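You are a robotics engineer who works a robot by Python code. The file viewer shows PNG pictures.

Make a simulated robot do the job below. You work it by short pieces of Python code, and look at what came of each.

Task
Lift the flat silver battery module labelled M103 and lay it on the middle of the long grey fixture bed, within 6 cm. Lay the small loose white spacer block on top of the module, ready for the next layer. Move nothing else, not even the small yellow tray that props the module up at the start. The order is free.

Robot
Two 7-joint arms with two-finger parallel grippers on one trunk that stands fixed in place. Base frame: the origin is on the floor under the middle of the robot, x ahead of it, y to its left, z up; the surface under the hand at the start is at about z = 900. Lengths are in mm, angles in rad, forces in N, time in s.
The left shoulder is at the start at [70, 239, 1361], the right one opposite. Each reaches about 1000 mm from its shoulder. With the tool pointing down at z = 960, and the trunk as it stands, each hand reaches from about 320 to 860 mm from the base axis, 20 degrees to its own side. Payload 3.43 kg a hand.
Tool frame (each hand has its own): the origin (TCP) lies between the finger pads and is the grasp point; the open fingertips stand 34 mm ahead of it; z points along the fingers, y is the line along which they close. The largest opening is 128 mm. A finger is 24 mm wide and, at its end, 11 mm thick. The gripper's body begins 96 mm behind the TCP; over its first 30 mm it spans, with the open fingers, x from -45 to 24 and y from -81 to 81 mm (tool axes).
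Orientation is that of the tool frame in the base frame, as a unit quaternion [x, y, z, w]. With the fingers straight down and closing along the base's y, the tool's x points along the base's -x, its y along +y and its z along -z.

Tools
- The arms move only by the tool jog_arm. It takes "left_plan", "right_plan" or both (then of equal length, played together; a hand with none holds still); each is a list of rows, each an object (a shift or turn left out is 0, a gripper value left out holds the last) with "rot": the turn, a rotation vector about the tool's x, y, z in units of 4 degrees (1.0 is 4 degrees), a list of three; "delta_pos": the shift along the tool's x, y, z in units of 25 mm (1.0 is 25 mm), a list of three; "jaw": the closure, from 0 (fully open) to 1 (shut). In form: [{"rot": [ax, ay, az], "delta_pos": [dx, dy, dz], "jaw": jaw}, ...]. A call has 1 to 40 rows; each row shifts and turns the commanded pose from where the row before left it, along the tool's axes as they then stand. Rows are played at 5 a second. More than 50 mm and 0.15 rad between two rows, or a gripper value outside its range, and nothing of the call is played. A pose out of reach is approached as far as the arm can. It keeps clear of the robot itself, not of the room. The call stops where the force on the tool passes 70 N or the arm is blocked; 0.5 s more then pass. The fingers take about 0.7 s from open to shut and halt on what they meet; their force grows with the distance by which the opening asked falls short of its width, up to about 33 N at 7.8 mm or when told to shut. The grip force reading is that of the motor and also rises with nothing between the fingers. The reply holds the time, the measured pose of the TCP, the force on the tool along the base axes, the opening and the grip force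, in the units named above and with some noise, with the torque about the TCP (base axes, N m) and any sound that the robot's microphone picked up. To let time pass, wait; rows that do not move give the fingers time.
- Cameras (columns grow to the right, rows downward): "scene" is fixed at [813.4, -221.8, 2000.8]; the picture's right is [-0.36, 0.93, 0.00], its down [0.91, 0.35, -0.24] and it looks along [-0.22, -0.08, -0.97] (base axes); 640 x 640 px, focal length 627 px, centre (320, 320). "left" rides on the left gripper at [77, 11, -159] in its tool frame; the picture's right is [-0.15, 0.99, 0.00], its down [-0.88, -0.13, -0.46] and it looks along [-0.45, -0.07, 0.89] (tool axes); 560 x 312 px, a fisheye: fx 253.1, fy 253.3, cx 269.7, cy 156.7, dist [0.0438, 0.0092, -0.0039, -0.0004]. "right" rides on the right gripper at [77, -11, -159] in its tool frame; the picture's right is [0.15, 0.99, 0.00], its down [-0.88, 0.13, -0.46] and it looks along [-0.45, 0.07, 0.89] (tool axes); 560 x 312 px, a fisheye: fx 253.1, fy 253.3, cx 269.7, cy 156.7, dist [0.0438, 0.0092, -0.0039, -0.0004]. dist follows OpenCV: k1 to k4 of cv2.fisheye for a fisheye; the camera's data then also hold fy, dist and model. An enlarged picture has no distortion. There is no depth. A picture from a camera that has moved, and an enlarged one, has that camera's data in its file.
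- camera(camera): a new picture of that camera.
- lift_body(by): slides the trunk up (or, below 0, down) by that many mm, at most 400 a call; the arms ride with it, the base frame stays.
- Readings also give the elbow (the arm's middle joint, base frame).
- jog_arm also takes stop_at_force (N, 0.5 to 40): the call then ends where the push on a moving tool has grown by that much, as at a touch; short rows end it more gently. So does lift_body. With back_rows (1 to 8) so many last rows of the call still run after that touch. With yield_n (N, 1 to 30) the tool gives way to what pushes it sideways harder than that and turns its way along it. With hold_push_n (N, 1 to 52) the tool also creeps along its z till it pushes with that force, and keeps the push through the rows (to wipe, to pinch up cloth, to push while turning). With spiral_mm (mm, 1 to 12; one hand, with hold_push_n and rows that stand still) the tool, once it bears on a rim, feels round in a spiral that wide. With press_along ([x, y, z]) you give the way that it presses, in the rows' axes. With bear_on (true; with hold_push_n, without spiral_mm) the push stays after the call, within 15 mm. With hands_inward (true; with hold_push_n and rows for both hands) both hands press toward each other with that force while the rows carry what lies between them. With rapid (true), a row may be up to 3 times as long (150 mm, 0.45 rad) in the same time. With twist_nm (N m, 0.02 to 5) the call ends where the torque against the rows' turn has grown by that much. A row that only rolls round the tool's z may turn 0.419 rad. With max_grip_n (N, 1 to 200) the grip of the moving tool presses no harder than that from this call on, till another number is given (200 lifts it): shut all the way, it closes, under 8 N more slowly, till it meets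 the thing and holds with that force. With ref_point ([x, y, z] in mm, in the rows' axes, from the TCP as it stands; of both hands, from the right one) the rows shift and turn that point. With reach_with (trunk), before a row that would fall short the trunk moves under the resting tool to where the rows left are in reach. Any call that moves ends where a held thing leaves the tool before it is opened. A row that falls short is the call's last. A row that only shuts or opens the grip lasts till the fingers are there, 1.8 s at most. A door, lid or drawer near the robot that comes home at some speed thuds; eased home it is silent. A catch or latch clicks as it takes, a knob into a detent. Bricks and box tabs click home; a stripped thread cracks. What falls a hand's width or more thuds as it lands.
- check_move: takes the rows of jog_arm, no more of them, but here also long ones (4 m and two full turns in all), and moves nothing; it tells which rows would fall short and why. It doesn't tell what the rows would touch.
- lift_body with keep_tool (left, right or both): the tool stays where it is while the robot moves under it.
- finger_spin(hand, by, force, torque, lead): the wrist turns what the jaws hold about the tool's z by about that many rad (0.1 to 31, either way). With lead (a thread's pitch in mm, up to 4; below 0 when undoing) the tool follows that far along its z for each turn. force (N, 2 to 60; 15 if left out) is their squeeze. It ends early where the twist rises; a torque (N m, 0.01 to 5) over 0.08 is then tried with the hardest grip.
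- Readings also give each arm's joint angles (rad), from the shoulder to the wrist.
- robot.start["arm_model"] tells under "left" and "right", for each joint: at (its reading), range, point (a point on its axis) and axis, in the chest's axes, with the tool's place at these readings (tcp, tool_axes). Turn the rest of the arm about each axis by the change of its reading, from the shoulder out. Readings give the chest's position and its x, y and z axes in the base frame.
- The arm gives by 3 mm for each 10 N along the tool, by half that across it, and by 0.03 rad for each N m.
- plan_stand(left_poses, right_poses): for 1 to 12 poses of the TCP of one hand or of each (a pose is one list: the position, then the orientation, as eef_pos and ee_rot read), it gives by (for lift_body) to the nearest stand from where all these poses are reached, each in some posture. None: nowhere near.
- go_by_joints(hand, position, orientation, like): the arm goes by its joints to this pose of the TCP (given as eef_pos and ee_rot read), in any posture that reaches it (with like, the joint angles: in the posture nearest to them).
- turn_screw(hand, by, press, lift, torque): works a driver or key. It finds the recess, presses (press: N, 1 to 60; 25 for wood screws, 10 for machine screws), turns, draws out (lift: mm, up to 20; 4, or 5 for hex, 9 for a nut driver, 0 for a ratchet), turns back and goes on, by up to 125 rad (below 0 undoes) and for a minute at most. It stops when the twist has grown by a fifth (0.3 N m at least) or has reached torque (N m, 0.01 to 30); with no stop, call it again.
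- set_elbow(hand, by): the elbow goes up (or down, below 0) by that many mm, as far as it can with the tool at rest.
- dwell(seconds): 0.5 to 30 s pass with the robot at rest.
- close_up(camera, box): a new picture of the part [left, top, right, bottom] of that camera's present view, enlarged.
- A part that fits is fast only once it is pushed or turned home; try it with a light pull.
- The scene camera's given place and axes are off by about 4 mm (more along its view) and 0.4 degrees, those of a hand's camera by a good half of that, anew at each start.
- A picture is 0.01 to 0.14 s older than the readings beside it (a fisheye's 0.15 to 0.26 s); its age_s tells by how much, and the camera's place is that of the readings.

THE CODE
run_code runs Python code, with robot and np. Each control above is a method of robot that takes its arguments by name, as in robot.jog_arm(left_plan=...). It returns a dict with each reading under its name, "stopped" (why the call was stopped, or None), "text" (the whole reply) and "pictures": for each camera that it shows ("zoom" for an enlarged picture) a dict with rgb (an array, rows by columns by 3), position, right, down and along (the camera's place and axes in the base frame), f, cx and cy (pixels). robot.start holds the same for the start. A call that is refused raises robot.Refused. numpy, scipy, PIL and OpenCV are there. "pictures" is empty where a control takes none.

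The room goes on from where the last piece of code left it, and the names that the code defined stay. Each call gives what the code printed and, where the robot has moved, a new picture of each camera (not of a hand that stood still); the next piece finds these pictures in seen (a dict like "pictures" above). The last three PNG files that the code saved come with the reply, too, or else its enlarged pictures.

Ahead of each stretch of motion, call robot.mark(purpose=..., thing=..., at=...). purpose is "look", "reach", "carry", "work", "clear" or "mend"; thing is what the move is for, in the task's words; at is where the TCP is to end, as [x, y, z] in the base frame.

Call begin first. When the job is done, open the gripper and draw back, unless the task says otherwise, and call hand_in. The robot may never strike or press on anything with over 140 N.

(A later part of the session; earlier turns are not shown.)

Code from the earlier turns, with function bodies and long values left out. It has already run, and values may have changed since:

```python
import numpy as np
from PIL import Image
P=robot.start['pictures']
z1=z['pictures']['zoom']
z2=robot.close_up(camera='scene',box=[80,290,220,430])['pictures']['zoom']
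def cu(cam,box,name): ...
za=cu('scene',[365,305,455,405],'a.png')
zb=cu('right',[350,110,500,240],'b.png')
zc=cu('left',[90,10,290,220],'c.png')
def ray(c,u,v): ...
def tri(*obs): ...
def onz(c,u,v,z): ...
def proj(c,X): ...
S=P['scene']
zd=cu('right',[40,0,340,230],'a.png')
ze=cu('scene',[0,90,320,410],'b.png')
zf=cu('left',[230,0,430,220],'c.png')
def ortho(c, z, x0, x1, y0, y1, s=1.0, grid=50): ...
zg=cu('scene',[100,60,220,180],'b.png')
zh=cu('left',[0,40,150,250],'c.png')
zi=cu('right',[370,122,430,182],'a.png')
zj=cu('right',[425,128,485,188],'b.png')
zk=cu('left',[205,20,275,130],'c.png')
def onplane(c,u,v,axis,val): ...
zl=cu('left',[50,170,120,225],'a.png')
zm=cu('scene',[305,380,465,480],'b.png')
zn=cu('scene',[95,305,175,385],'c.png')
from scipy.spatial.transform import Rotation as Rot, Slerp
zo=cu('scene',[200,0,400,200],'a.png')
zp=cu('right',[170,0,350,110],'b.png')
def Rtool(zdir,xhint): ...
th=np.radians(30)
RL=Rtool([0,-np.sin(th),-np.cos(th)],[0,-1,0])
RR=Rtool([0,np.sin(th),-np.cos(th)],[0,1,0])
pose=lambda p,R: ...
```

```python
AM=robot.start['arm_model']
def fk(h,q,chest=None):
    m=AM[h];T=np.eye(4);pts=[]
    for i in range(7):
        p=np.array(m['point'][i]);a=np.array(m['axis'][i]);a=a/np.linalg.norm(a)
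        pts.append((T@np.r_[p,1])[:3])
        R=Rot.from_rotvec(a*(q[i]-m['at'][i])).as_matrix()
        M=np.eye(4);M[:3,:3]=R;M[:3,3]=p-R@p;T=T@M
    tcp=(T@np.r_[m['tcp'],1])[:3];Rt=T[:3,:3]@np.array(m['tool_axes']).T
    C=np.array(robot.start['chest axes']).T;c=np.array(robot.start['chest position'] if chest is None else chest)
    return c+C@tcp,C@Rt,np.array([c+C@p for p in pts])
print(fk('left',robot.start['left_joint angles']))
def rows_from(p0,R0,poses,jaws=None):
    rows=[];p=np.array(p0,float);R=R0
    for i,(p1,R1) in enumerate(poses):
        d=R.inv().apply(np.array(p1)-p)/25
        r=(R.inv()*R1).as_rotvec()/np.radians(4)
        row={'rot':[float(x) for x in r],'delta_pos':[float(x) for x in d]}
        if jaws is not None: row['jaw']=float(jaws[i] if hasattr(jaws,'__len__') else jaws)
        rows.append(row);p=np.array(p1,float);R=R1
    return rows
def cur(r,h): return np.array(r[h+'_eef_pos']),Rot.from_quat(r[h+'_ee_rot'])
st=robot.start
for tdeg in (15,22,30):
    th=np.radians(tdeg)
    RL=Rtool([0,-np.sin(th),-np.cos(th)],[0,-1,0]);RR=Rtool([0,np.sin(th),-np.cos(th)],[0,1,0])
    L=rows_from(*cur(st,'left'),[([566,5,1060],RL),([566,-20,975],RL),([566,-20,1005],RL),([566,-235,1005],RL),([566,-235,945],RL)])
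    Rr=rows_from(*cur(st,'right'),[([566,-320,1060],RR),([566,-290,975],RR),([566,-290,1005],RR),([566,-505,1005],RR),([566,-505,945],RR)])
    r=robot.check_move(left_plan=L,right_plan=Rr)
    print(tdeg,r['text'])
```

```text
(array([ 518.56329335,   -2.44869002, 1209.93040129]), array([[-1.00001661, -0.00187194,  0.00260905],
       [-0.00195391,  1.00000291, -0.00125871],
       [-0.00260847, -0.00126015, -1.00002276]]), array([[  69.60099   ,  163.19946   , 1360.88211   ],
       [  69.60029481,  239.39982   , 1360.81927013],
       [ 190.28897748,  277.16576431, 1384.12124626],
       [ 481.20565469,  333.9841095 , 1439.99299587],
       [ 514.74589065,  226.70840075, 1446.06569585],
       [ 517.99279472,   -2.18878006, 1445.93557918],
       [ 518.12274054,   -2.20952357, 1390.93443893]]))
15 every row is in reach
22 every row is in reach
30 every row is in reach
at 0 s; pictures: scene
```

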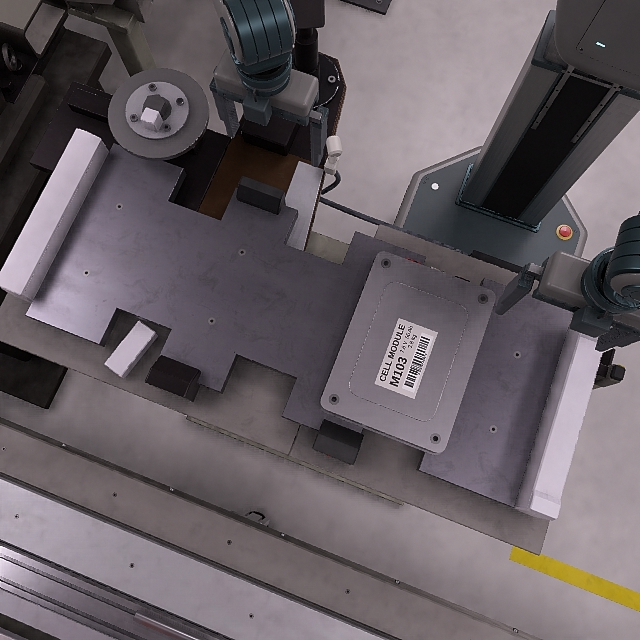

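```python
def jac(h,q,chest=None):
    p,R,pts=fk(h,q,chest);J=np.zeros((6,7))
    for i in range(7):
        qq=np.array(q,float);qq[i]+=1e-5;p2,R2,_=fk(h,qq,chest)
        J[:3,i]=(p2-p)/1e-5/300;J[3:,i]=Rot.from_matrix(R2@np.linalg.inv(R)).as_rotvec()/1e-5
    return J
def track(h,q,poses,chest=None,n=12):
    q=np.array(q,float);out=[]
    rg=np.array(AM[h]['range'])
    p,R,_=fk(h,q,chest);R=Rot.from_matrix(R)
    for p1,R1 in poses:
        sl=Slerp([0,1],Rot.concatenate([R,R1]))
        for s in np.linspace(0,1,n+1)[1:]:
            pt=p+(np.array(p1)-p)*s;Rt=sl(s)
            for _ in range(4):
                pc,Rc,_=fk(h,q,chest)
                e=np.r_[(pt-pc)/300,(Rt*Rot.from_matrix(Rc).inv()).as_rotvec()]
                J=jac(h,q,chest)
                q=np.clip(q+J.T@np.linalg.solve(J@J.T+1e-4*np.eye(6),e),rg[:,0],rg[:,1])
        p=np.array(p1,float);R=R1
        pc,Rc,pts=fk(h,q,chest)
        out.append((q.copy(),pts[3],np.linalg.norm(pc-p)))
    return out
np.set_printoptions(precision=2,suppress=True,linewidth=150)
for tdeg in (15,30):
    th=np.radians(tdeg)
    RL=Rtool([0,-np.sin(th),-np.cos(th)],[0,-1,0]);RR=Rtool([0,np.sin(th),-np.cos(th)],[0,1,0])
    for h,ps,F in (('left',[([566,5,1060],RL),([566,-20,975],RL),([566,-235,1005],RL),([566,-235,945],RL)],[0,45,-19]),('right',[([566,-320,1060],RR),([566,-290,975],RR),([566,-505,1005],RR),([566,-505,945],RR)],[0,-45,-19])):
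        for q,e,err in track(h,st[h+'_joint angles'],ps):
            print(tdeg,h,q,e.round(0),round(err,1),'tau',jac(h,q)[:3].T@np.array(F)*0.3)
```

```text
15 left [ 1.51  0.43 -1.69  1.8  -1.6   1.19 -0.2 ] [ 472.  388. 1333.] 0.0 tau [ -9.43  23.36 -19.06  -6.1   -2.11  11.19   0.  ]
15 left [ 1.39  0.35 -1.75  1.7  -1.72  1.1  -0.2 ] [ 475.  357. 1281.] 0.0 tau [ -9.43  25.95 -20.11  -8.58  -2.03  11.19   0.  ]
15 left [ 1.4  -0.14 -1.7   1.26 -1.66  1.17 -0.17] [ 483.  150. 1286.] 0.0 tau [ -9.43  26.21 -19.47  -6.45  -1.73  11.26   0.  ]
15 left [ 1.32 -0.15 -1.74  1.19 -1.7   1.1  -0.21] [ 473.  142. 1250.] 0.0 tau [ -9.43  28.58 -19.54  -8.34  -2.09  11.18   0.  ]
15 right [ 1.1   1.01 -1.12  1.84 -1.6   1.5  -0.81] [ 300. -588. 1260.] 0.0 tau [ -9.43  25.35  -8.33 -13.86  -8.27   7.85   0.  ]
15 right [ 0.99  0.94 -1.18  1.8  -1.73  1.37 -0.8 ] [ 307. -568. 1220.] 0.0 tau [ -9.43  27.68  -8.48 -16.13  -8.04   7.94   0.  ]
15 right [ 0.99  1.19 -1.11  1.5  -1.52  1.41 -1.33] [ 235. -626. 1271.] 0.0 tau [ -9.43  24.71  -7.61 -17.58 -10.95   2.73   0.  ]
15 right [ 0.92  1.14 -1.13  1.43 -1.54  1.31 -1.38] [ 240. -617. 1248.] 0.0 tau [ -9.43  26.05  -7.45 -18.93 -10.83   2.18   0.  ]
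30 left [ 1.41  0.55 -1.61  1.85 -1.58  0.98 -0.32] [ 446.  437. 1298.] 0.0 tau [ -9.43  24.94 -17.02  -8.69  -3.04  10.84   0.  ]
30 left [ 1.29  0.48 -1.67  1.74 -1.69  0.89 -0.34] [ 449.  408. 1248.] 0.0 tau [ -9.43  27.63 -17.88 -11.31  -2.98  10.78   0.  ]
30 left [ 1.33  0.   -1.64  1.4  -1.71  0.94 -0.18] [ 485.  208. 1254.] 0.0 tau [ -9.43  27.75 -18.88  -8.19  -1.7   11.24   0.  ]
30 left [ 1.24 -0.01 -1.68  1.32 -1.75  0.88 -0.24] [ 473.  201. 1219.] 0.0 tau [ -9.43  30.11 -18.87 -10.31  -2.12  11.1    0.  ]
30 right [ 1.05  1.09 -1.11  1.76 -1.36  1.31 -1.01] [ 272. -605. 1261.] 0.0 tau [ -9.43  25.35  -8.03 -15.56  -9.36   6.07   0.  ]
30 right [ 0.94  1.01 -1.17  1.71 -1.46  1.18 -1.03] [ 282. -586. 1222.] 0.0 tau [ -9.43  27.71  -8.06 -17.7   -9.05   5.9    0.  ]
30 right [ 0.96  1.18 -1.09  1.33 -1.23  1.39 -1.55] [ 232. -625. 1264.] 0.0 tau [ -9.43  24.57  -7.24 -17.94 -11.26   0.18   0.  ]
30 right [ 0.88  1.13 -1.11  1.24 -1.24  1.32 -1.64] [ 240. -615. 1240.] 0.0 tau [ -9.43  25.94  -6.99 -19.01 -11.05  -0.74   0.  ]
at 0 s; pictures: none, as the robot has not moved
```

```python
def bright(z,name,g=0.5):
    Image.fromarray((255*(z['rgb']/255.)**g).astype(np.uint8)).save(name)
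zo2=cu('scene',[260,0,360,100],'a.png');bright(zo2,'a.png')
zo3=cu('right',[160,0,320,60],'b.png');bright(zo3,'b.png')
zo4=cu('left',[0,0,130,110],'c.png');bright(zo4,'c.png')
print(proj(P['left'],[110,-520,900]),proj(P['left'],[110,-520,1100]),proj(P['right'],[110,-520,880]))
```

```text
[ 18.19 -37.89] [-56.15 -43.36] [260.83 -82.41]
at 0 s; pictures: a.png, b.png, c.png
```

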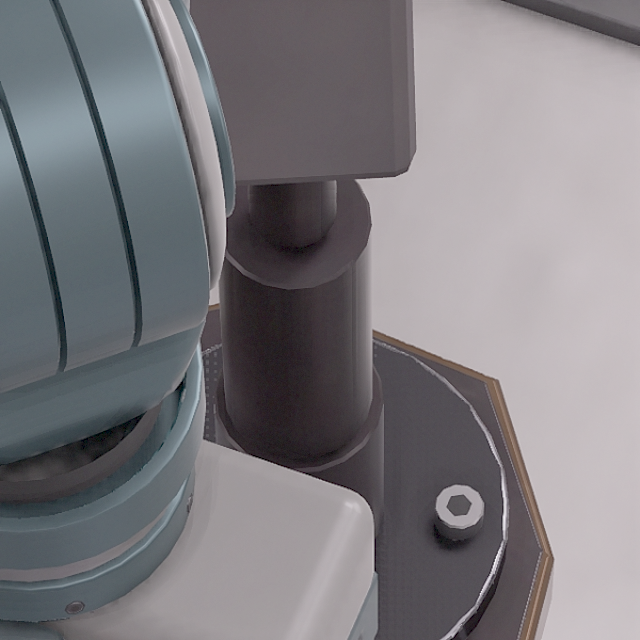

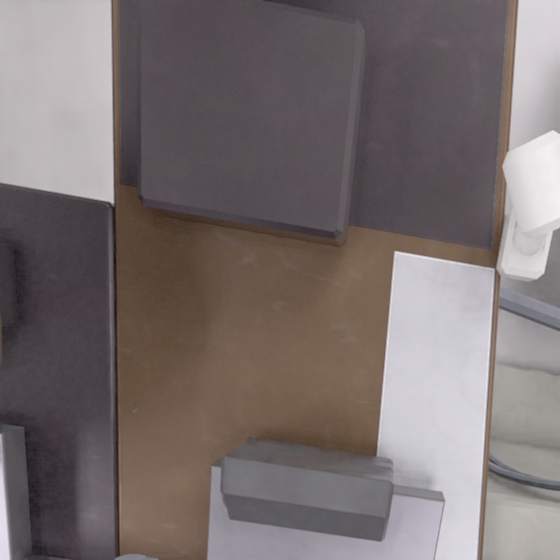

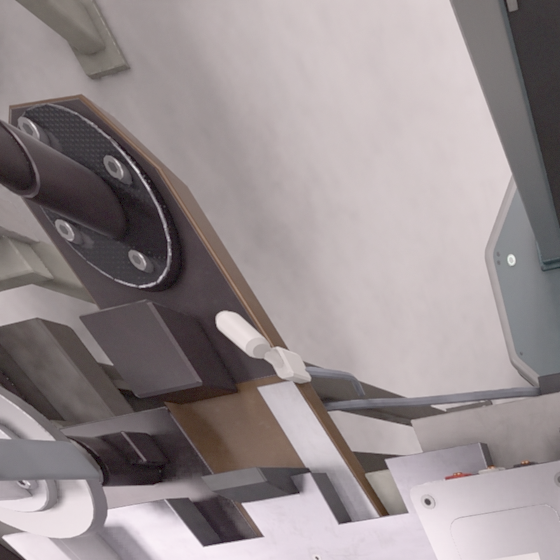

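```python
th=np.radians(20)
RL=Rtool([0,-np.sin(th),-np.cos(th)],[0,-1,0]);RR=Rtool([0,np.sin(th),-np.cos(th)],[0,1,0])
TIP=np.array([12,0,34.])
def tcp_for(corner,R): return np.array(corner,float)-R.apply(TIP)
def bez(pts,s):
    pts=[np.array(p,float) for p in pts]
    while len(pts)>1: pts=[a+(b-a)*s for a,b in zip(pts[:-1],pts[1:])]
    return pts[0]
def ease(n,ramp=0.25):
    t=(np.arange(n)+0.5)/n
    v=np.minimum(1,np.minimum(t,1-t)/ramp);s=np.cumsum(v);return s/s[-1]
def path(p0,R0,ctrl,R1,n,rot_span=(0,1)):
    ss=np.linspace(0,1,400);B=np.array([bez([p0]+list(ctrl),s) for s in ss])
    L=np.r_[0,np.cumsum(np.linalg.norm(np.diff(B,axis=0),axis=1))];L/=max(L[-1],1e-9)
    sl=Slerp([0,1],Rot.concatenate([R0,R1]));out=[]
    for s in ease(n):
        p=np.array([np.interp(s,L,B[:,k]) for k in range(3)])
        out.append((p,sl(float(np.clip((s-rot_span[0])/(rot_span[1]-rot_span[0]),0,1)))))
    return out
def rowmax(rows): return max(np.linalg.norm(r['delta_pos'])*25 for r in rows),max(np.linalg.norm(r['rot'])*np.radians(4) for r in rows)
def show(r):
    for k in r:
        if k not in('pictures','text'): print(k,r[k])
pl,Rl=cur(st,'left');pr,Rr0=cur(st,'right')
hl=tcp_for([566,-44+22,1005],RL);hr=tcp_for([566,-265-22,1005],RR)
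print(hl,hr)
PL=path(pl,Rl,[[560,5,1150],hl],RL,18);PR=path(pr,Rr0,[[560,-325,1170],hr],RR,18)
L=rows_from(pl,Rl,PL,0);Rw=rows_from(pr,Rr0,PR,0)
print(rowmax(L),rowmax(Rw))
print(robot.check_move(left_plan=L,right_plan=Rw)['text'])
for q,e,err in track('right',st['right_joint angles'],PR,n=2)[::2]: print(e.round(0))
robot.mark(purpose='reach',thing='battery module M103',at=[float(x) for x in hr])
r=robot.jog_arm(left_plan=L,right_plan=Rw)
show(r)
```

```text
[ 566.      0.9  1032.85] [ 566.   -309.9  1032.85]
(np.float64(13.44024777994469), np.float64(0.11810335045271925)) (np.float64(22.234649448851272), np.float64(0.11805285722111758))
every row is in reach
[ 115. -667. 1358.]
[ 139. -663. 1349.]
[ 182. -653. 1333.]
[ 224. -638. 1319.]
[ 258. -622. 1306.]
[ 283. -606. 1291.]
[ 296. -594. 1274.]
[ 296. -589. 1256.]
[ 293. -589. 1247.]
stopped None
t 5.2
left_eef_pos [565.7, 2.8, 1033.7]
left_ee_rot [-0.696, 0.697, -0.123, -0.124]
left_contact_force [0.5, -0.4, -0.6]
left_moment [-0.01, 0.04, 0.01]
left_finger_gap 128.0
left_grip_force 0.0
left_joint angles [1.429, 0.469, -1.665, 1.824, -1.66, 1.105, -0.225]
left_elbow [459.9, 402.8, 1305.2]
right_eef_pos [563.8, -310.8, 1032.5]
right_ee_rot [0.697, 0.696, 0.123, -0.122]
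right_contact_force [0.7, 0.1, 0.6]
right_moment [-0.02, 0.0, 0.01]
right_finger_gap 128.3
right_grip_force 0.0
right_joint angles [1.014, 1.026, -1.089, 1.836, -1.585, 1.398, -0.852]
right_elbow [285.3, -585.9, 1242.1]
left joints allow a turn about the tool's z of [2.618, -3.316]
right joints allow a turn about the tool's z of [3.84, -2.094]
trunk travel left (down, up) [-841.0, 99.0]
chest position [5.3, -0.9, 1362.7]
chest axes [[1.0, 0.0, -0.0041], [0.0, 1.0, 0.001], [0.0041, -0.001, 1.0]]
at 5 s; pictures: scene, right, left
```

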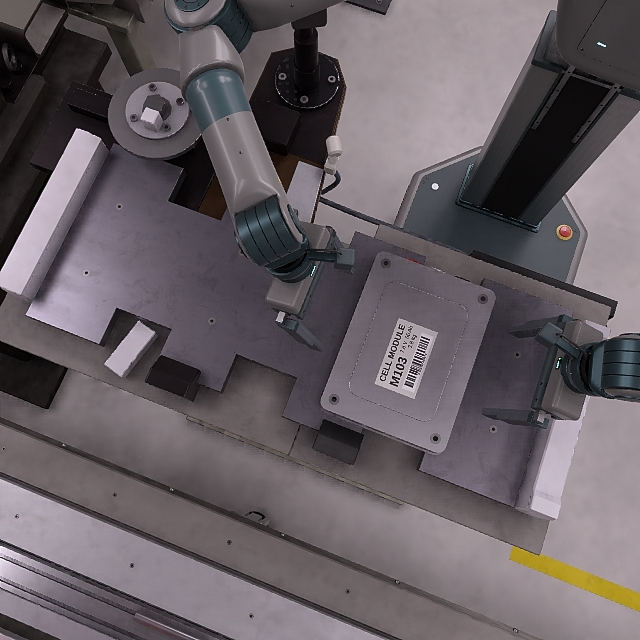

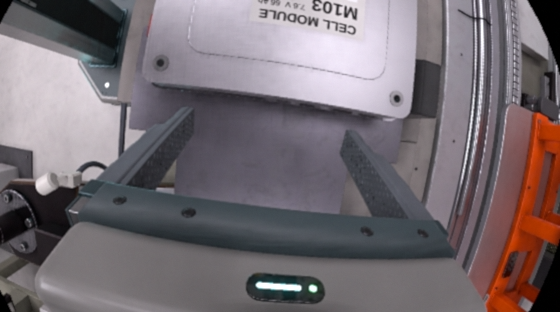

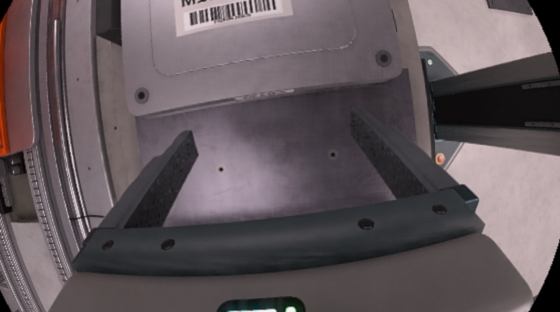

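```python
H1=dict(seen);r1=r
hr1=cu('right',[135,20,275,130],'a.png')
hr2=cu('right',[290,30,430,140],'b.png')
hl1=cu('left',[110,10,410,200],'c.png')
for z in (hr1,hr2,hl1): print({a:b for a,b in z.items() if a!='rgb'}, z['rgb'].shape)
```

```text
{'position': array([ 552.7, -293.1, 1208.6]), 'right': array([0.99, 0.13, 0.05]), 'down': array([ 0.13, -0.98,  0.13]), 'along': array([ 0.07, -0.12, -0.99]), 'f': 845.5, 'cx': 540.5, 'cy': 598.8, 'age_s': 0.213} (560, 560, 3)
{'position': array([ 552.7, -293.1, 1208.6]), 'right': array([0.99, 0.13, 0.05]), 'down': array([ 0.13, -0.98,  0.13]), 'along': array([ 0.07, -0.12, -0.99]), 'f': 797.4, 'cx': -64.3, 'cy': 552.6, 'age_s': 0.213} (560, 560, 3)
{'position': array([ 555. ,  -14.8, 1210.3]), 'right': array([-0.99,  0.14, -0.05]), 'down': array([0.13, 0.98, 0.12]), 'along': array([ 0.07,  0.12, -0.99]), 'f': 376.6, 'cx': 302.7, 'cy': 382.0, 'age_s': 0.23} (560, 560, 3)
at 5 s; pictures: a.png, b.png, c.png
```

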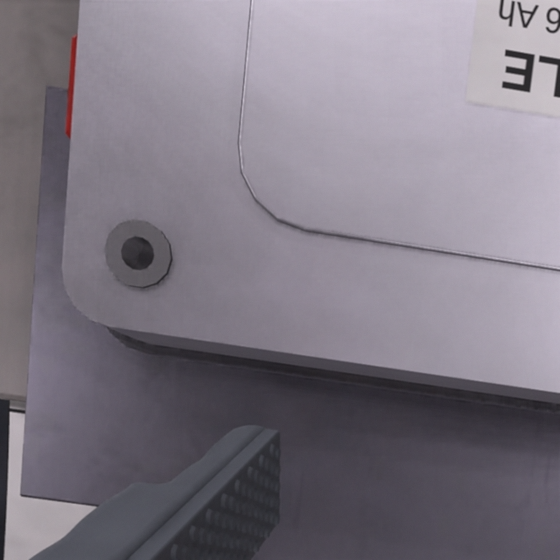

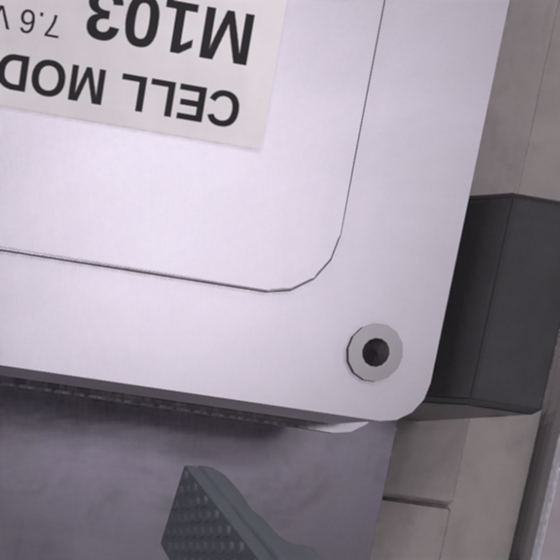

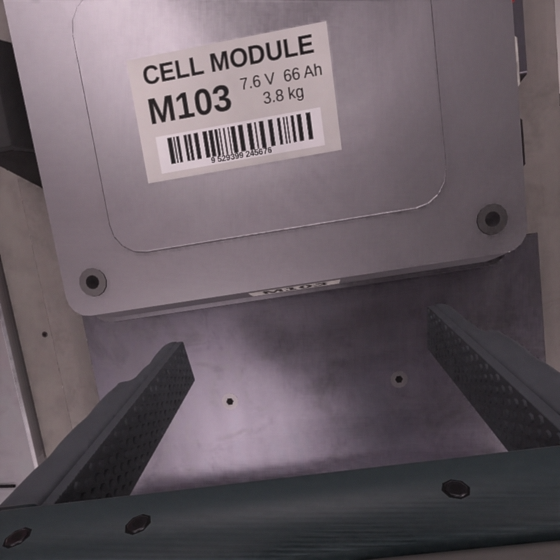

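```python
from scipy.optimize import least_squares
def tag(z,n): z['cam']=n
for z in (z1,z2,za,ze,zg,zm,zn,zo,S): tag(z,'scene')
for z in (zc,zk,zh,zl,zf,hl1): tag(z,'left')
for z in (zb,zd,zi,zj,zp,hr1,hr2): tag(z,'right')
OBS={'A':[(z1,260,106),(zc,156,190),(zi,223,304),(hr1,138,253)],
'B':[(z1,499,194),(zj,371,340),(zk,202,134),(hl1,492,218)],
'C':[(zm,521,354),(zc,464,456),(hl1,93,282)],
'D':[(zm,116,197),(hr2,375,352)],
's1':[(z1,584,331),(zk,511,241),(hl1,399,379)],
's2':[(z1,525,515),(zc,559,355),(hl1,230,401)],
'lTL':[(za,93,504),(hl1,130,60),(hr2,263,151)],
'lTR':[(za,247,83),(hl1,327,21),(hr1,467,101)],
'lBR':[(za,499,176),(hl1,342,150)],
'lBL':[(za,349,602),(hl1,148,183)],
's3':[(ze,484,324),(zh,321,230),(zd,420,358)],
's4':[(ze,238,233),(zh,128,260),(zd,236,334)],
's5':[(ze,172,366),(zh,214,358)],
's6':[(ze,423,462),(zl,301,94)],
'bc':[(z1,186,28),(zc,80,113),(hr1,21,496)],
'n1':[(zn,172,20),(zl,23,207)],
'n2':[(zn,614,191),(zl,229,180)],
}
CI={'scene':0,'left':1,'right':2}
def corr(c,par,cam=None):
    k=CI[cam or c['cam']];e=par[6*k:6*k+6]
    M=np.stack([c['right'],c['down'],c['along']],1)
    M2=M@Rot.from_rotvec(e[3:]).as_matrix()
    d=dict(c);d['position']=c['position']+M@e[:3];d['right'],d['down'],d['along']=M2.T
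    return d
def BA(OBS):
    names=list(OBS)
    x0=np.r_[np.zeros(18),np.concatenate([tri(*OBS[n])[0] for n in names])]
    sig=np.r_[[3,3,5],[np.radians(.3)]*3,[1.8]*3,[np.radians(.2)]*3,[1.8]*3,[np.radians(.2)]*3]
    def res(x):
        out=[x[:18]/sig]
        for i,n in enumerate(names):
            X=x[18+3*i:21+3*i]
            for c,u,v in OBS[n]:
                p,d=ray(corr(c,x),u,v)
                out.append(np.cross(X-p,d)/0.8)
        return np.concatenate(out)
    s=least_squares(res,x0,x_scale=np.r_[sig,np.ones(len(x0)-18)],loss='soft_l1')
    return s.x[:18],{n:s.x[18+3*i:21+3*i] for i,n in enumerate(names)},s
par,PT,s=BA(OBS)
print(par.reshape(3,6)*[1,1,1,57.3,57.3,57.3],s.cost)
for n in PT: print(n,PT[n].round(1))
zt=np.mean([PT[n][2] for n in ('A','B','C','D','lTL','lTR','lBR','lBL')]);print('top',zt)
C=lambda c:corr(c,par)
print('-y edge',onz(C(hr1),200,340,zt),onz(C(hr1),540,390,zt),onz(C(hr2),20,370,zt),onz(C(hr2),330,415,zt))
print('+y edge',onz(C(hl1),130,311,zt),onz(C(hl1),300,281,zt),onz(C(hl1),470,258,zt))
print('x edges',onz(C(hr1),68,180,zt),onz(C(hr2),460,240,zt),onz(C(hl1),45,200,zt),onz(C(hl1),524,180,zt))
pr,Rr_=cur(r,'right');pl,Rl_=cur(r,'left')
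for nm,c,p,R in(('r1',hr1,pr,Rr_),('r2',hr2,pr,Rr_),('l',hl1,pl,Rl_)):
    print(nm,[proj(C(c),p+R.apply([12,sy*64,34])) for sy in(-1,1)])
```

```text
[[-1.57  0.02  3.94 -0.14 -0.07 -0.13]
 [-1.94  0.46  2.62  0.01 -0.09  0.05]
 [-0.2   1.58 -4.62 -0.11  0.04 -0.02]] 8.498334079656356
A [ 446.6 -244.4  966. ]
B [446.8 -68.7 964.9]
C [698.6 -68.8 966.6]
D [ 698.  -244.   963.7]
s1 [500.3  29.3 902. ]
s2 [640.4  29.  902.2]
lTL [ 649.9 -191.5  966.3]
lTR [ 530.8 -191.3  966.8]
lBR [ 530.9 -121.   967.3]
lBL [ 650.8 -121.1  968.1]
s3 [ 499.4 -499.9  903. ]
s4 [ 499.5 -749.4  903. ]
s5 [ 639.1 -750.3  902.6]
s6 [ 639.8 -499.8  903.8]
bc [ 384.8 -319.2  900.4]
n1 [ 678.7 -669.4  903.5]
n2 [ 678.9 -560.1  904. ]
top 966.2248358796417
-y edge [ 465.2 -264.6  966.2] [ 560.8 -264.8  966.2] [ 587.1 -265.4  966.2] [ 686.1 -265.4  966.2]
+y edge [678.3 -46.9 966.2] [566.5 -49.5 966.2] [462.1 -47.8 966.2]
x edges [ 427.  -227.8  966.2] [ 716.1 -207.6  966.2] [ 719.2 -122.5  966.2] [427.5 -87.6 966.2]
r1 [array([283.14, 432.5 ]), array([801.07, 505.28])]
r2 [array([-307.02,  395.76]), array([181.45, 464.4 ])]
l [array([188.36, 342.7 ]), array([426.93, 308.8 ])]
at 5 s; pictures: none, as the robot has not moved
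```

```python
pl,Rl=cur(r,'left');pr,Rr0=cur(r,'right')
gl=tcp_for([572.5,-44,951],RL);gr=tcp_for([572.5,-268,951],RR)
PL=path(pl,Rl,[gl+[0,12,8],gl],RL,7);PR=path(pr,Rr0,[gr+[0,-12,8],gr],RR,7)
L=rows_from(pl,Rl,PL,0);Rw=rows_from(pr,Rr0,PR,0)
print(gl,gr,rowmax(L),rowmax(Rw))
robot.mark(purpose='reach',thing='battery module M103',at=[float(x) for x in gr])
r=robot.jog_arm(left_plan=L,right_plan=Rw,stop_at_force=10)
show(r)
def corner(r,h):
    p,R=cur(r,h);return p+R.apply(TIP)
print(corner(r,'left'),corner(r,'right'))
```

```text
[572.5  -21.1  978.85] [ 572.5  -290.9   978.85] (np.float64(11.55628486044247), np.float64(0.0005239457106801319)) (np.float64(11.151869858239497), np.float64(0.0004124537882111985))
stopped None
t 8.4
left_eef_pos [572.1, -20.7, 980.1]
left_ee_rot [-0.696, 0.696, -0.123, -0.123]
left_contact_force [-0.5, 0.3, -0.4]
left_moment [0.0, -0.02, -0.02]
left_finger_gap 128.0
left_grip_force 0.1
left_joint angles [1.367, 0.401, -1.71, 1.728, -1.716, 1.044, -0.239]
left_elbow [467.4, 379.5, 1272.2]
right_eef_pos [573.8, -289.7, 978.6]
right_ee_rot [0.697, 0.696, 0.122, -0.122]
right_contact_force [0.0, -2.3, -0.3]
right_moment [-0.06, -0.04, 0.09]
right_finger_gap 128.3
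right_grip_force 0.0
right_joint angles [0.979, 0.963, -1.154, 1.775, -1.649, 1.319, -0.862]
right_elbow [299.2, -573.9, 1222.0]
left joints allow a turn about the tool's z of [2.793, -3.316]
right joints allow a turn about the tool's z of [3.84, -2.094]
trunk travel left (down, up) [-841.0, 99.0]
chest position [5.8, -2.1, 1359.4]
chest axes [[1.0, -0.0001, -0.0042], [0.0001, 1.0, 0.0013], [0.0042, -0.0013, 1.0]]
[572.1  -43.63 952.27] [ 573.83 -266.86  950.7 ]
at 8 s; pictures: scene, right, left
```

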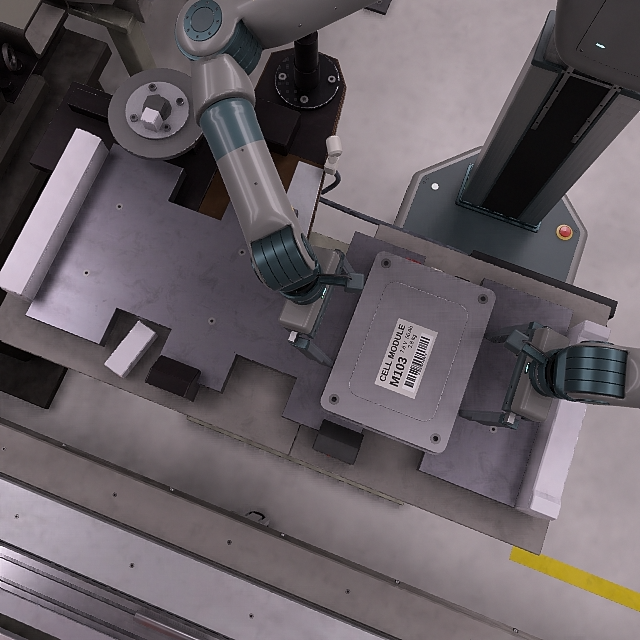

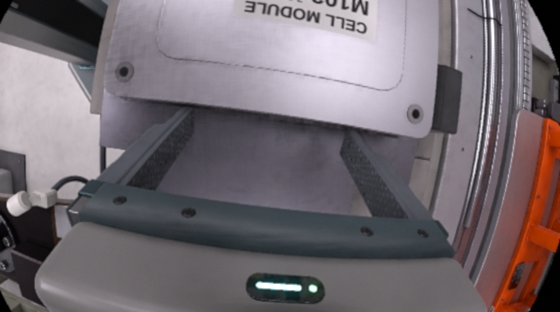

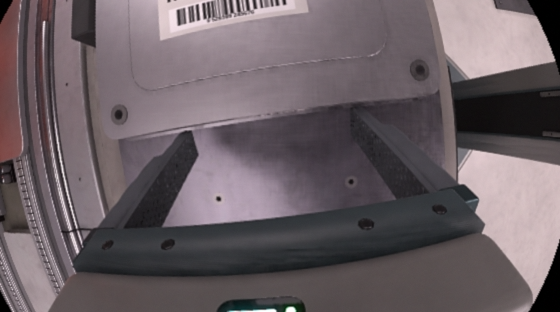

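```python
def midref(r):
    pl,Rl=cur(r,'left');pr,Rr0=cur(r,'right')
    return [float(x) for x in Rr0.inv().apply((pl-pr)/2)]
still=[{'rot':[0,0,0],'delta_pos':[0,0,0],'jaw':0}]*6
robot.mark(purpose='reach',thing='battery module M103',at=[float(x) for x in gr])
r=robot.jog_arm(left_plan=still,right_plan=still,hold_push_n=45,hands_inward=True,ref_point=midref(r))
print(r['text'])
print(corner(r,'left'),corner(r,'right'))
```

```text
t: 10.0
left_eef_pos: [574.2, -23.7, 975.9]
left_ee_rot: [-0.699, 0.7, -0.102, -0.103]
left_contact_force: [-1.3, 45.5, 0.6]
left_mean force: [-0.4, 28.72, 0.59]
left_moment: [1.28, 0.02, -0.27]
left_finger_gap: 128.0
left_grip_force: 0.1
left_joint angles: [1.379, 0.365, -1.723, 1.7, -1.717, 1.093, -0.225]
left_elbow: [471.7, 361.0, 1277.2]
right_eef_pos: [573.9, -288.8, 979.9]
right_ee_rot: [0.7, 0.699, 0.102, -0.104]
right_contact_force: [-0.8, -43.0, 0.3]
right_mean force: [-0.18, -29.25, 0.37]
right_moment: [-1.26, -0.01, 0.42]
right_finger_gap: 128.3
right_grip_force: 0.1
right_joint angles: [0.997, 0.946, -1.169, 1.789, -1.695, 1.361, -0.815]
right_elbow: [307.1, -568.4, 1222.3]
left joints allow a turn about the tool's z of: [2.793, -3.316]
right joints allow a turn about the tool's z of: [3.84, -2.094]
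trunk travel left (down, up): [-841.0, 99.0]
chest position: [5.6, -1.7, 1359.4]
chest axes: [[1.0, 0.0001, -0.0041], [-0.0001, 1.0, 0.0011], [0.0041, -0.0011, 1.0]]
[574.13 -44.95 946.77] [ 573.83 -267.51  950.8 ]
at 10 s; pictures: scene, right, left
```

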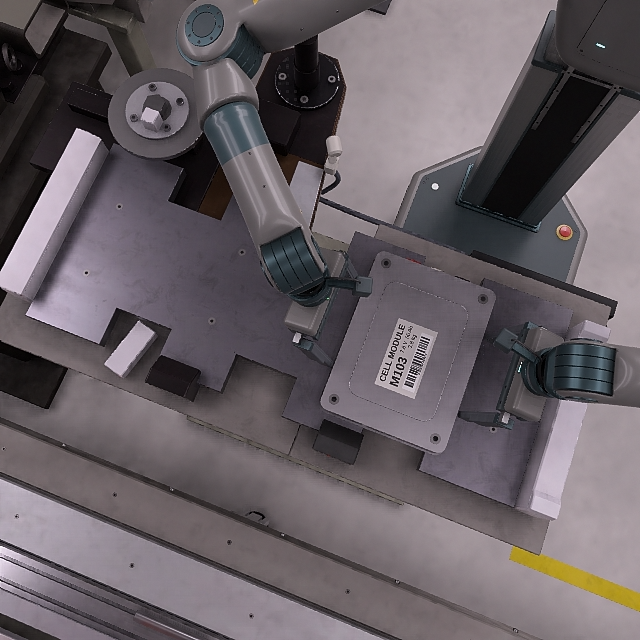

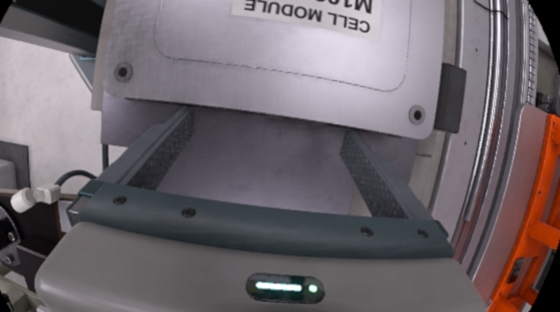

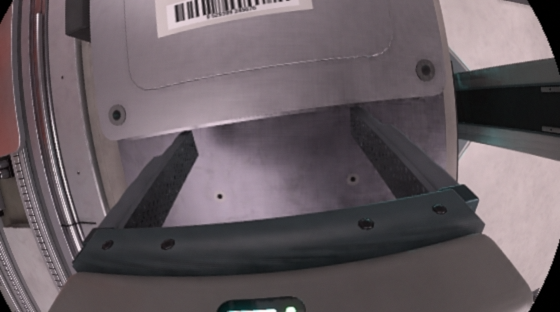

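```python
def both_rows(r,steps):
    # base-frame steps -> rows in each hand's commanded tool axes
    L=[{'rot':[0,0,0],'delta_pos':[float(x) for x in RL.inv().apply(s)/25],'jaw':0} for s in steps]
    R_=[{'rot':[0,0,0],'delta_pos':[float(x) for x in RR.inv().apply(s)/25],'jaw':0} for s in steps]
    return L,R_
L,Rw=both_rows(r,[np.array([0,0,d]) for d in (2,3,4,4,3,2)])
robot.mark(purpose='carry',thing='battery module M103',at=[572,-494,950])
r=robot.jog_arm(left_plan=L,right_plan=Rw,hold_push_n=46,hands_inward=True,ref_point=midref(r))
print(r['text'])
print(corner(r,'left'),corner(r,'right'))
```

```text
t: 11.9
left_eef_pos: [575.3, -28.7, 993.2]
left_ee_rot: [-0.699, 0.7, -0.106, -0.106]
left_contact_force: [0.6, 1.1, 0.1]
left_moment: [-0.04, 0.0, 0.0]
left_finger_gap: 128.0
left_grip_force: 0.1
left_joint angles: [1.398, 0.36, -1.709, 1.714, -1.702, 1.105, -0.211]
left_elbow: [473.8, 358.2, 1286.3]
right_eef_pos: [574.9, -276.4, 999.7]
right_ee_rot: [0.698, 0.699, 0.107, -0.107]
right_contact_force: [0.4, 1.6, 4.0]
right_moment: [0.06, 0.3, -0.11]
right_finger_gap: 128.3
right_grip_force: 0.0
right_joint angles: [1.023, 0.941, -1.159, 1.817, -1.674, 1.382, -0.785]
right_elbow: [312.1, -566.8, 1225.9]
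left joints allow a turn about the tool's z of: [2.793, -3.316]
right joints allow a turn about the tool's z of: [3.84, -2.094]
trunk travel left (down, up): [-841.0, 99.0]
chest position: [6.9, 1.1, 1359.8]
chest axes: [[1.0, 0.0001, -0.0039], [-0.0001, 1.0, 0.0003], [0.0039, -0.0003, 1.0]]
stops so far: 1, the hardest at 84 N
stopped in row 6 (right hand): the force on the tool passed its limit at 84 N (the readings are from after the stop); the commanded pose is now the measured one
[575.28 -50.23 964.28] [ 574.88 -254.77  970.85]
at 12 s; hardest force stop 84 N; pictures: scene, right, left
```

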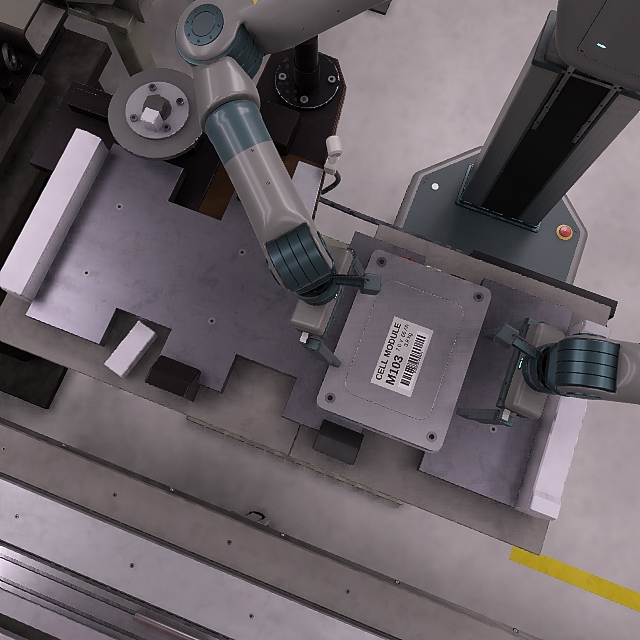

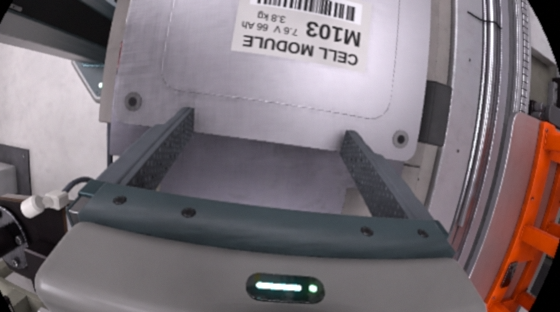

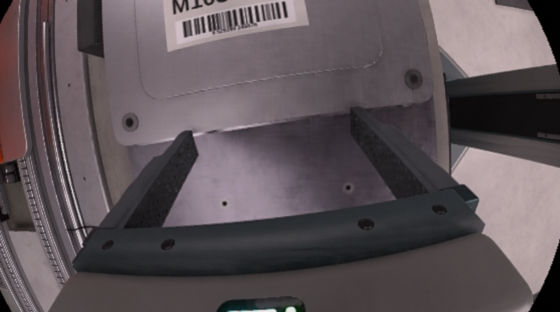

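```python
m1=cu('scene',[290,220,530,480],'a.png');tag(m1,'scene')
m2=cu('right',[105,70,225,190],'b.png');tag(m2,'right')
m3=cu('left',[320,50,450,180],'c.png');tag(m3,'left')
```

```text
at 12 s; pictures: a.png, b.png, c.png
```

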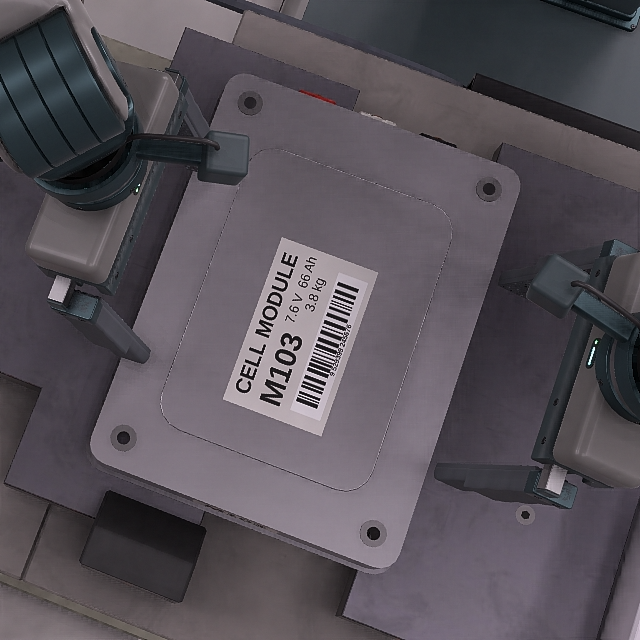

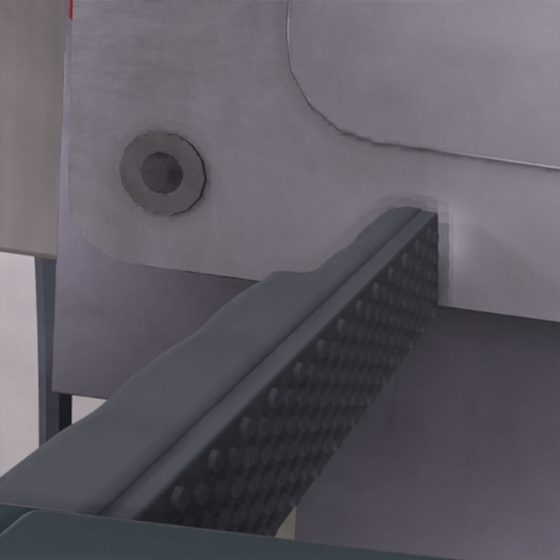

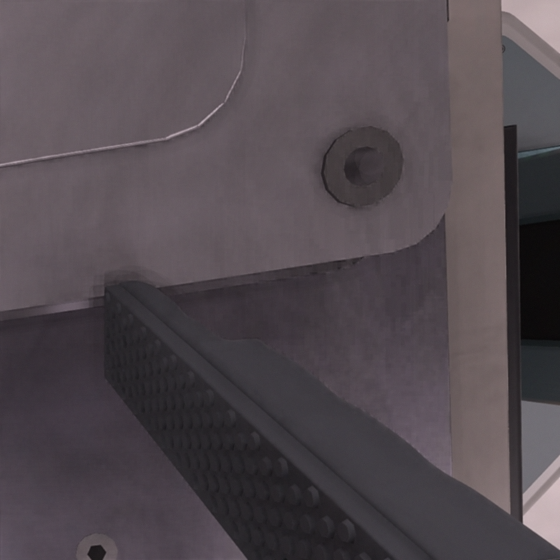

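```python
B4=np.array([onz(C(m1),*uv,965.5) for uv in ((249,103),(488,189),(373,533),(123,437))])
B0=np.array([onz(C(z1),*uv,965.5) for uv in ((260,106),(499,194),(383,538),(133,441))])
print(B4,B4.mean(0),B0.mean(0))
print('hand',onz(C(m2),162,172,965.5),onz(C(m3),363,165,965.5))
MC=np.array([572.5,-156.3,950])+B4.mean(0)-B0.mean(0);print(MC)
th=np.radians(35);G=86.
CL=Rtool([0,-np.sin(th),-np.cos(th)],[-1,0,0]);CR=Rtool([0,np.sin(th),-np.cos(th)],[1,0,0])
PAD=np.array([0,G/2,34.])
def tcp_pad(p,R): return np.array(p,float)-R.apply(PAD)
HW=112.
def cr_poses(xc,yc,zpad,gap):  # gap: pad tip's distance outside the flange edge
    return tcp_pad([xc,yc+HW+gap,zpad],CL),tcp_pad([xc,yc-HW-gap,zpad],CR)
seqs=[cr_poses(MC[0],MC[1],965,35),cr_poses(MC[0],MC[1],925,10),cr_poses(MC[0],MC[1],925,-7),cr_poses(MC[0],MC[1],972,-7),cr_poses(570,-375,972,-7),cr_poses(570,-375,909,-7),cr_poses(570,-375,909,12)]
for a in seqs: print(a)
L=rows_from(*cur(r,'left'),[(cur(r,'left')[0]+[0,25,30],cur(r,'left')[1])]+[(a[0],CL) for a in seqs],1-G/128)
Rw=rows_from(*cur(r,'right'),[(cur(r,'right')[0]+[0,-25,30],cur(r,'right')[1])]+[(a[1],CR) for a in seqs],1-G/128)
print(robot.check_move(left_plan=L,right_plan=Rw)['text'])
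for h,k,R in (('left',0,CL),('right',1,CR)):
    for q,e,err in track(h,r[h+'_joint angles'],[(a[k],R) for a in seqs]): print(h,q,e.round(0),round(err,1))
```

```text
[[ 447.1 -252.5  965.5]
 [ 446.4  -76.7  965.5]
 [ 697.6  -75.5  965.5]
 [ 698.  -251.3  965.5]] [ 572.27 -164.    965.5 ] [ 572.45 -156.35  965.5 ]
hand [ 447.  -254.1  965.5] [450.5 -69.3 965.5]
[ 572.33 -163.95  950.  ]
(array([ 572.33,  -32.67, 1017.51]), array([ 572.33, -295.23, 1017.51]))
(array([572.33, -57.67, 977.51]), array([ 572.33, -270.23,  977.51]))
(array([572.33, -74.67, 977.51]), array([ 572.33, -253.23,  977.51]))
(array([ 572.33,  -74.67, 1024.51]), array([ 572.33, -253.23, 1024.51]))
(array([ 570.  , -285.72, 1024.51]), array([ 570.  , -464.28, 1024.51]))
(array([ 570.  , -285.72,  961.51]), array([ 570.  , -464.28,  961.51]))
(array([ 570.  , -266.72,  961.51]), array([ 570.  , -483.28,  961.51]))
every row is in reach
left [ 1.37  0.49 -1.7   1.76 -1.57  0.8  -1.94] [ 455.  412. 1280.] 0.0
left [ 1.32  0.42 -1.73  1.69 -1.63  0.76 -1.94] [ 460.  385. 1255.] 0.0
left [ 1.32  0.38 -1.73  1.67 -1.64  0.76 -1.91] [ 465.  370. 1254.] 0.0
left [ 1.39  0.4  -1.7   1.72 -1.6   0.81 -1.87] [ 469.  376. 1282.] 0.0
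left [ 1.37 -0.08 -1.68  1.3  -1.61  0.83 -1.79] [ 485.  172. 1272.] 0.0
left [ 1.28 -0.1  -1.72  1.22 -1.64  0.77 -1.86] [ 473.  164. 1233.] 0.0
left [ 1.28 -0.05 -1.73  1.27 -1.65  0.76 -1.85] [ 476.  184. 1234.] 0.0
right [ 0.93  1.03 -1.06  1.7  -1.36  1.23  0.49] [ 276. -592. 1227.] 0.0
right [ 0.89  0.98 -1.09  1.68 -1.42  1.17  0.5 ] [ 284. -578. 1206.] 0.0
right [ 0.89  0.95 -1.1   1.7  -1.44  1.16  0.54] [ 290. -572. 1202.] 0.0
right [ 0.95  0.98 -1.08  1.76 -1.41  1.22  0.6 ] [ 293. -579. 1221.] 0.0
right [ 0.91  1.16 -1.    1.39 -1.19  1.4   0.08] [ 235. -622. 1256.] 0.0
right [ 0.84  1.11 -1.03  1.3  -1.21  1.33 -0.01] [ 241. -611. 1230.] 0.0
right [ 0.84  1.11 -1.02  1.25 -1.19  1.36 -0.06] [ 241. -612. 1232.] 0.0
at 12 s; pictures: scene
```

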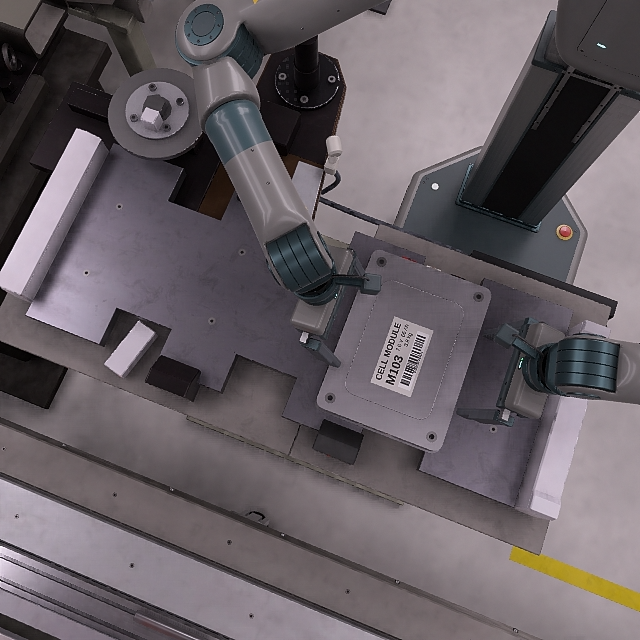

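```python
pz=cu('scene',[255,0,365,110],'a.png');bright(pz,'a.png');tag(pz,'scene');tag(zo4,'left');tag(zo2,'scene')
print(tri((C(zo2),459,505),(C(zo4),113,167)),tri((C(zo2),459,505),(C(zo4),137,261)))
def hand_pts(g):
    pts=[]
    for sy in(-1,1):
        for z,t in((34,11),(10,13),(-20,18),(-60,22),(-96,24)):
            for x in(-12,12):
                pts+= [[x,sy*g/2,z],[x,sy*(g/2+t),z]]
    for x in(-45,24):
        for y in(-81,81):
            for z in(-96,-126): pts.append([x,y,z])
    return np.array(pts,float)
def clear_box(p,R,g,lo,hi):
    X=p+R.apply(hand_pts(g))
    d=np.maximum(np.maximum(lo-X,X-hi),0)
    return np.linalg.norm(d,axis=1).min()
lo=np.array([MC[0]-148,MC[1]-112,935]);hi=np.array([MC[0]+148,MC[1]+112,965.5])
el,er=cr_poses(MC[0],MC[1],926,13)
pl,Rl=cur(r,'left');pr,Rr0=cur(r,'right')
n=18
PL=path(pl,Rl,[pl+[0,25,45],el+[0,25,60],el],CL,n,rot_span=(0.08,0.85))
PR=path(pr,Rr0,[pr+[0,-25,45],er+[0,-25,60],er],CR,n,rot_span=(0.08,0.85))
gs=128+(G-128)*np.clip((np.arange(n)-2)/8,0,1)
for (a,Ra),(b,Rb),g in zip(PL,PR,gs):
    print(a.round(0),b.round(0),round(g),round(clear_box(a,Ra,g,lo,hi),1),round(clear_box(b,Rb,g,lo,hi),1))
L=rows_from(pl,Rl,PL,1-gs/128);Rw=rows_from(pr,Rr0,PR,1-gs/128)
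print(rowmax(L),rowmax(Rw))
```

```text
(array([  87.4, -479.9,  879. ]), [0.6, 0.6]) (array([ 162.1, -460. ,  946.9]), [26.3, 26.3])
[575. -28. 994.] [ 575. -277. 1000.] 128 2.0 2.0
[575. -27. 996.] [ 575. -278. 1002.] 128 3.5 3.1
[575. -25. 999.] [ 575. -280. 1005.] 128 7.0 6.2
[ 575.  -23. 1004.] [ 575. -282. 1010.] 123 13.1 11.3
[ 575.  -21. 1011.] [ 575. -285. 1016.] 118 23.2 14.1
[ 575.  -19. 1018.] [ 575. -289. 1021.] 112 29.4 20.0
[ 574.  -19. 1024.] [ 574. -292. 1027.] 107 37.7 27.0
[ 574.  -26. 1024.] [ 573. -293. 1026.] 102 35.5 28.1
[ 573.  -31. 1019.] [ 573. -290. 1020.] 96 31.0 24.7
[ 573.  -35. 1014.] [ 573. -288. 1014.] 91 27.4 22.6
[ 573.  -39. 1008.] [ 573. -285. 1007.] 86 24.2 21.0
[ 573.  -43. 1002.] [ 572. -283. 1001.] 86 22.7 20.6
[572. -46. 996.] [ 572. -280.  995.] 86 20.7 19.5
[572. -50. 990.] [ 572. -278.  989.] 86 18.1 17.5
[572. -52. 985.] [ 572. -276.  985.] 86 16.0 15.8
[572. -53. 981.] [ 572. -274.  981.] 86 12.7 12.5
[572. -54. 979.] [ 572. -274.  979.] 86 10.5 10.5
[572. -55. 979.] [ 572. -273.  979.] 86 9.8 9.8
(np.float64(6.992445833625631), np.float64(0.15264856691351233)) (np.float64(6.562311074004684), np.float64(0.15285714571824704))
at 12 s; pictures: a.png
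```

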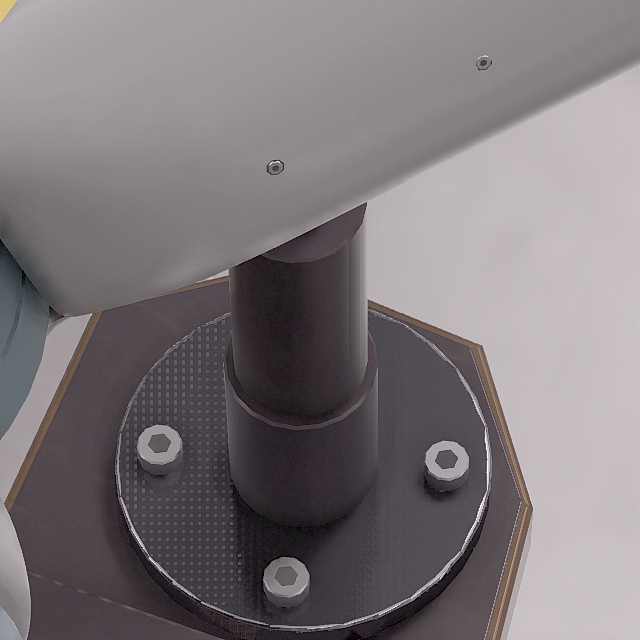

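```python
n=20
PL=path(pl,Rl,[pl+[0,25,45],el+[0,25,60],el],CL,n,rot_span=(0.08,0.85))
PR=path(pr,Rr0,[pr+[0,-25,45],er+[0,-25,60],er],CR,n,rot_span=(0.08,0.85))
gs=128+(G-128)*np.clip((np.arange(n)-2)/8,0,1)
L=rows_from(pl,Rl,PL,1-gs/128);Rw=rows_from(pr,Rr0,PR,1-gs/128)
print(rowmax(L),rowmax(Rw),robot.check_move(left_plan=L,right_plan=Rw)['text'])
robot.mark(purpose='mend',thing='battery module M103',at=[float(x) for x in er])
r=robot.jog_arm(left_plan=L,right_plan=Rw)
print(r['text'])
def padtip(r,h):
    p,R=cur(r,h);return p+R.apply([0,r[h+'_finger_gap']/2,34])
print(padtip(r,'left'),padtip(r,'right'),el,er)
```

```text
(np.float64(6.319119461895337), np.float64(0.13794907528480357)) (np.float64(5.930384961562099), np.float64(0.13813756872315652)) every row is in reach
t: 16.2
left_eef_pos: [571.3, -53.7, 979.2]
left_ee_rot: [0.0, 0.954, -0.3, 0.0]
left_contact_force: [0.4, 0.0, -0.3]
left_moment: [0.01, -0.01, 0.01]
left_finger_gap: 86.1
left_grip_force: 0.1
left_joint angles: [1.306, 0.442, -1.705, 1.721, -1.655, 0.78, -1.918]
left_elbow: [456.0, 392.6, 1252.3]
right_eef_pos: [572.3, -276.1, 976.6]
right_ee_rot: [0.954, 0.001, 0.0, -0.299]
right_contact_force: [0.0, 0.2, 0.0]
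right_moment: [-0.03, -0.01, 0.0]
right_finger_gap: 85.8
right_grip_force: 0.0
right_joint angles: [0.873, 0.991, -1.079, 1.703, -1.422, 1.168, 0.504]
right_elbow: [277.6, -580.3, 1206.1]
left joints allow a turn about the tool's z of: [1.047, -4.887]
right joints allow a turn about the tool's z of: [2.443, -3.491]
trunk travel left (down, up): [-841.0, 99.0]
chest position: [5.8, -2.8, 1360.2]
chest axes: [[1.0, 0.0, -0.0041], [0.0, 1.0, 0.0011], [0.0041, -0.0011, 1.0]]
stops so far: 1, the hardest at 84 N
[571.3  -37.86 926.68] [ 572.36 -291.92  924.2 ] [572.33 -54.67 978.51] [ 572.33 -273.23  978.51]
at 16 s; pictures: scene, right, left
```

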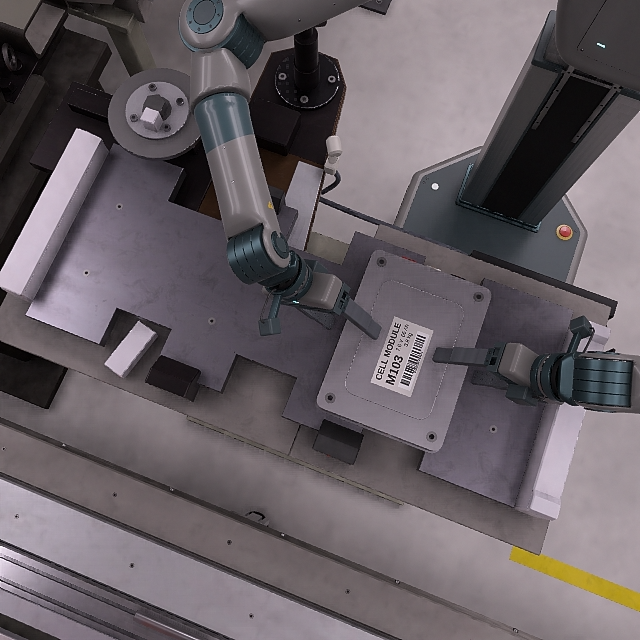

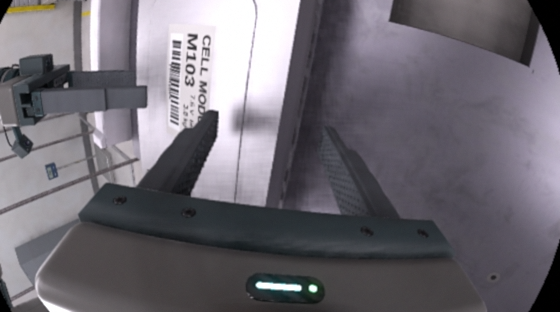

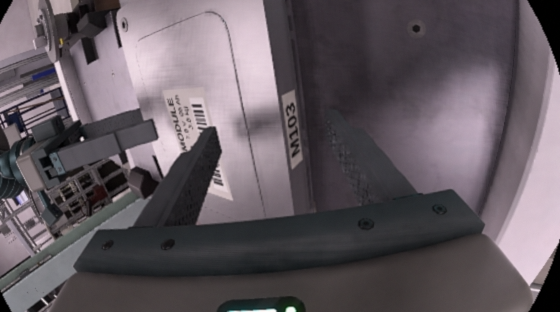

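```python
k1=cu('right',[240,40,380,180],'a.png');tag(k1,'right');bright(k1,'a.png',0.6)
k2=cu('left',[235,50,375,190],'b.png');tag(k2,'left');bright(k2,'b.png',0.6)
k3=cu('scene',[290,220,530,480],'c.png');tag(k3,'scene')
```

```text
at 16 s; pictures: a.png, b.png, c.png
```

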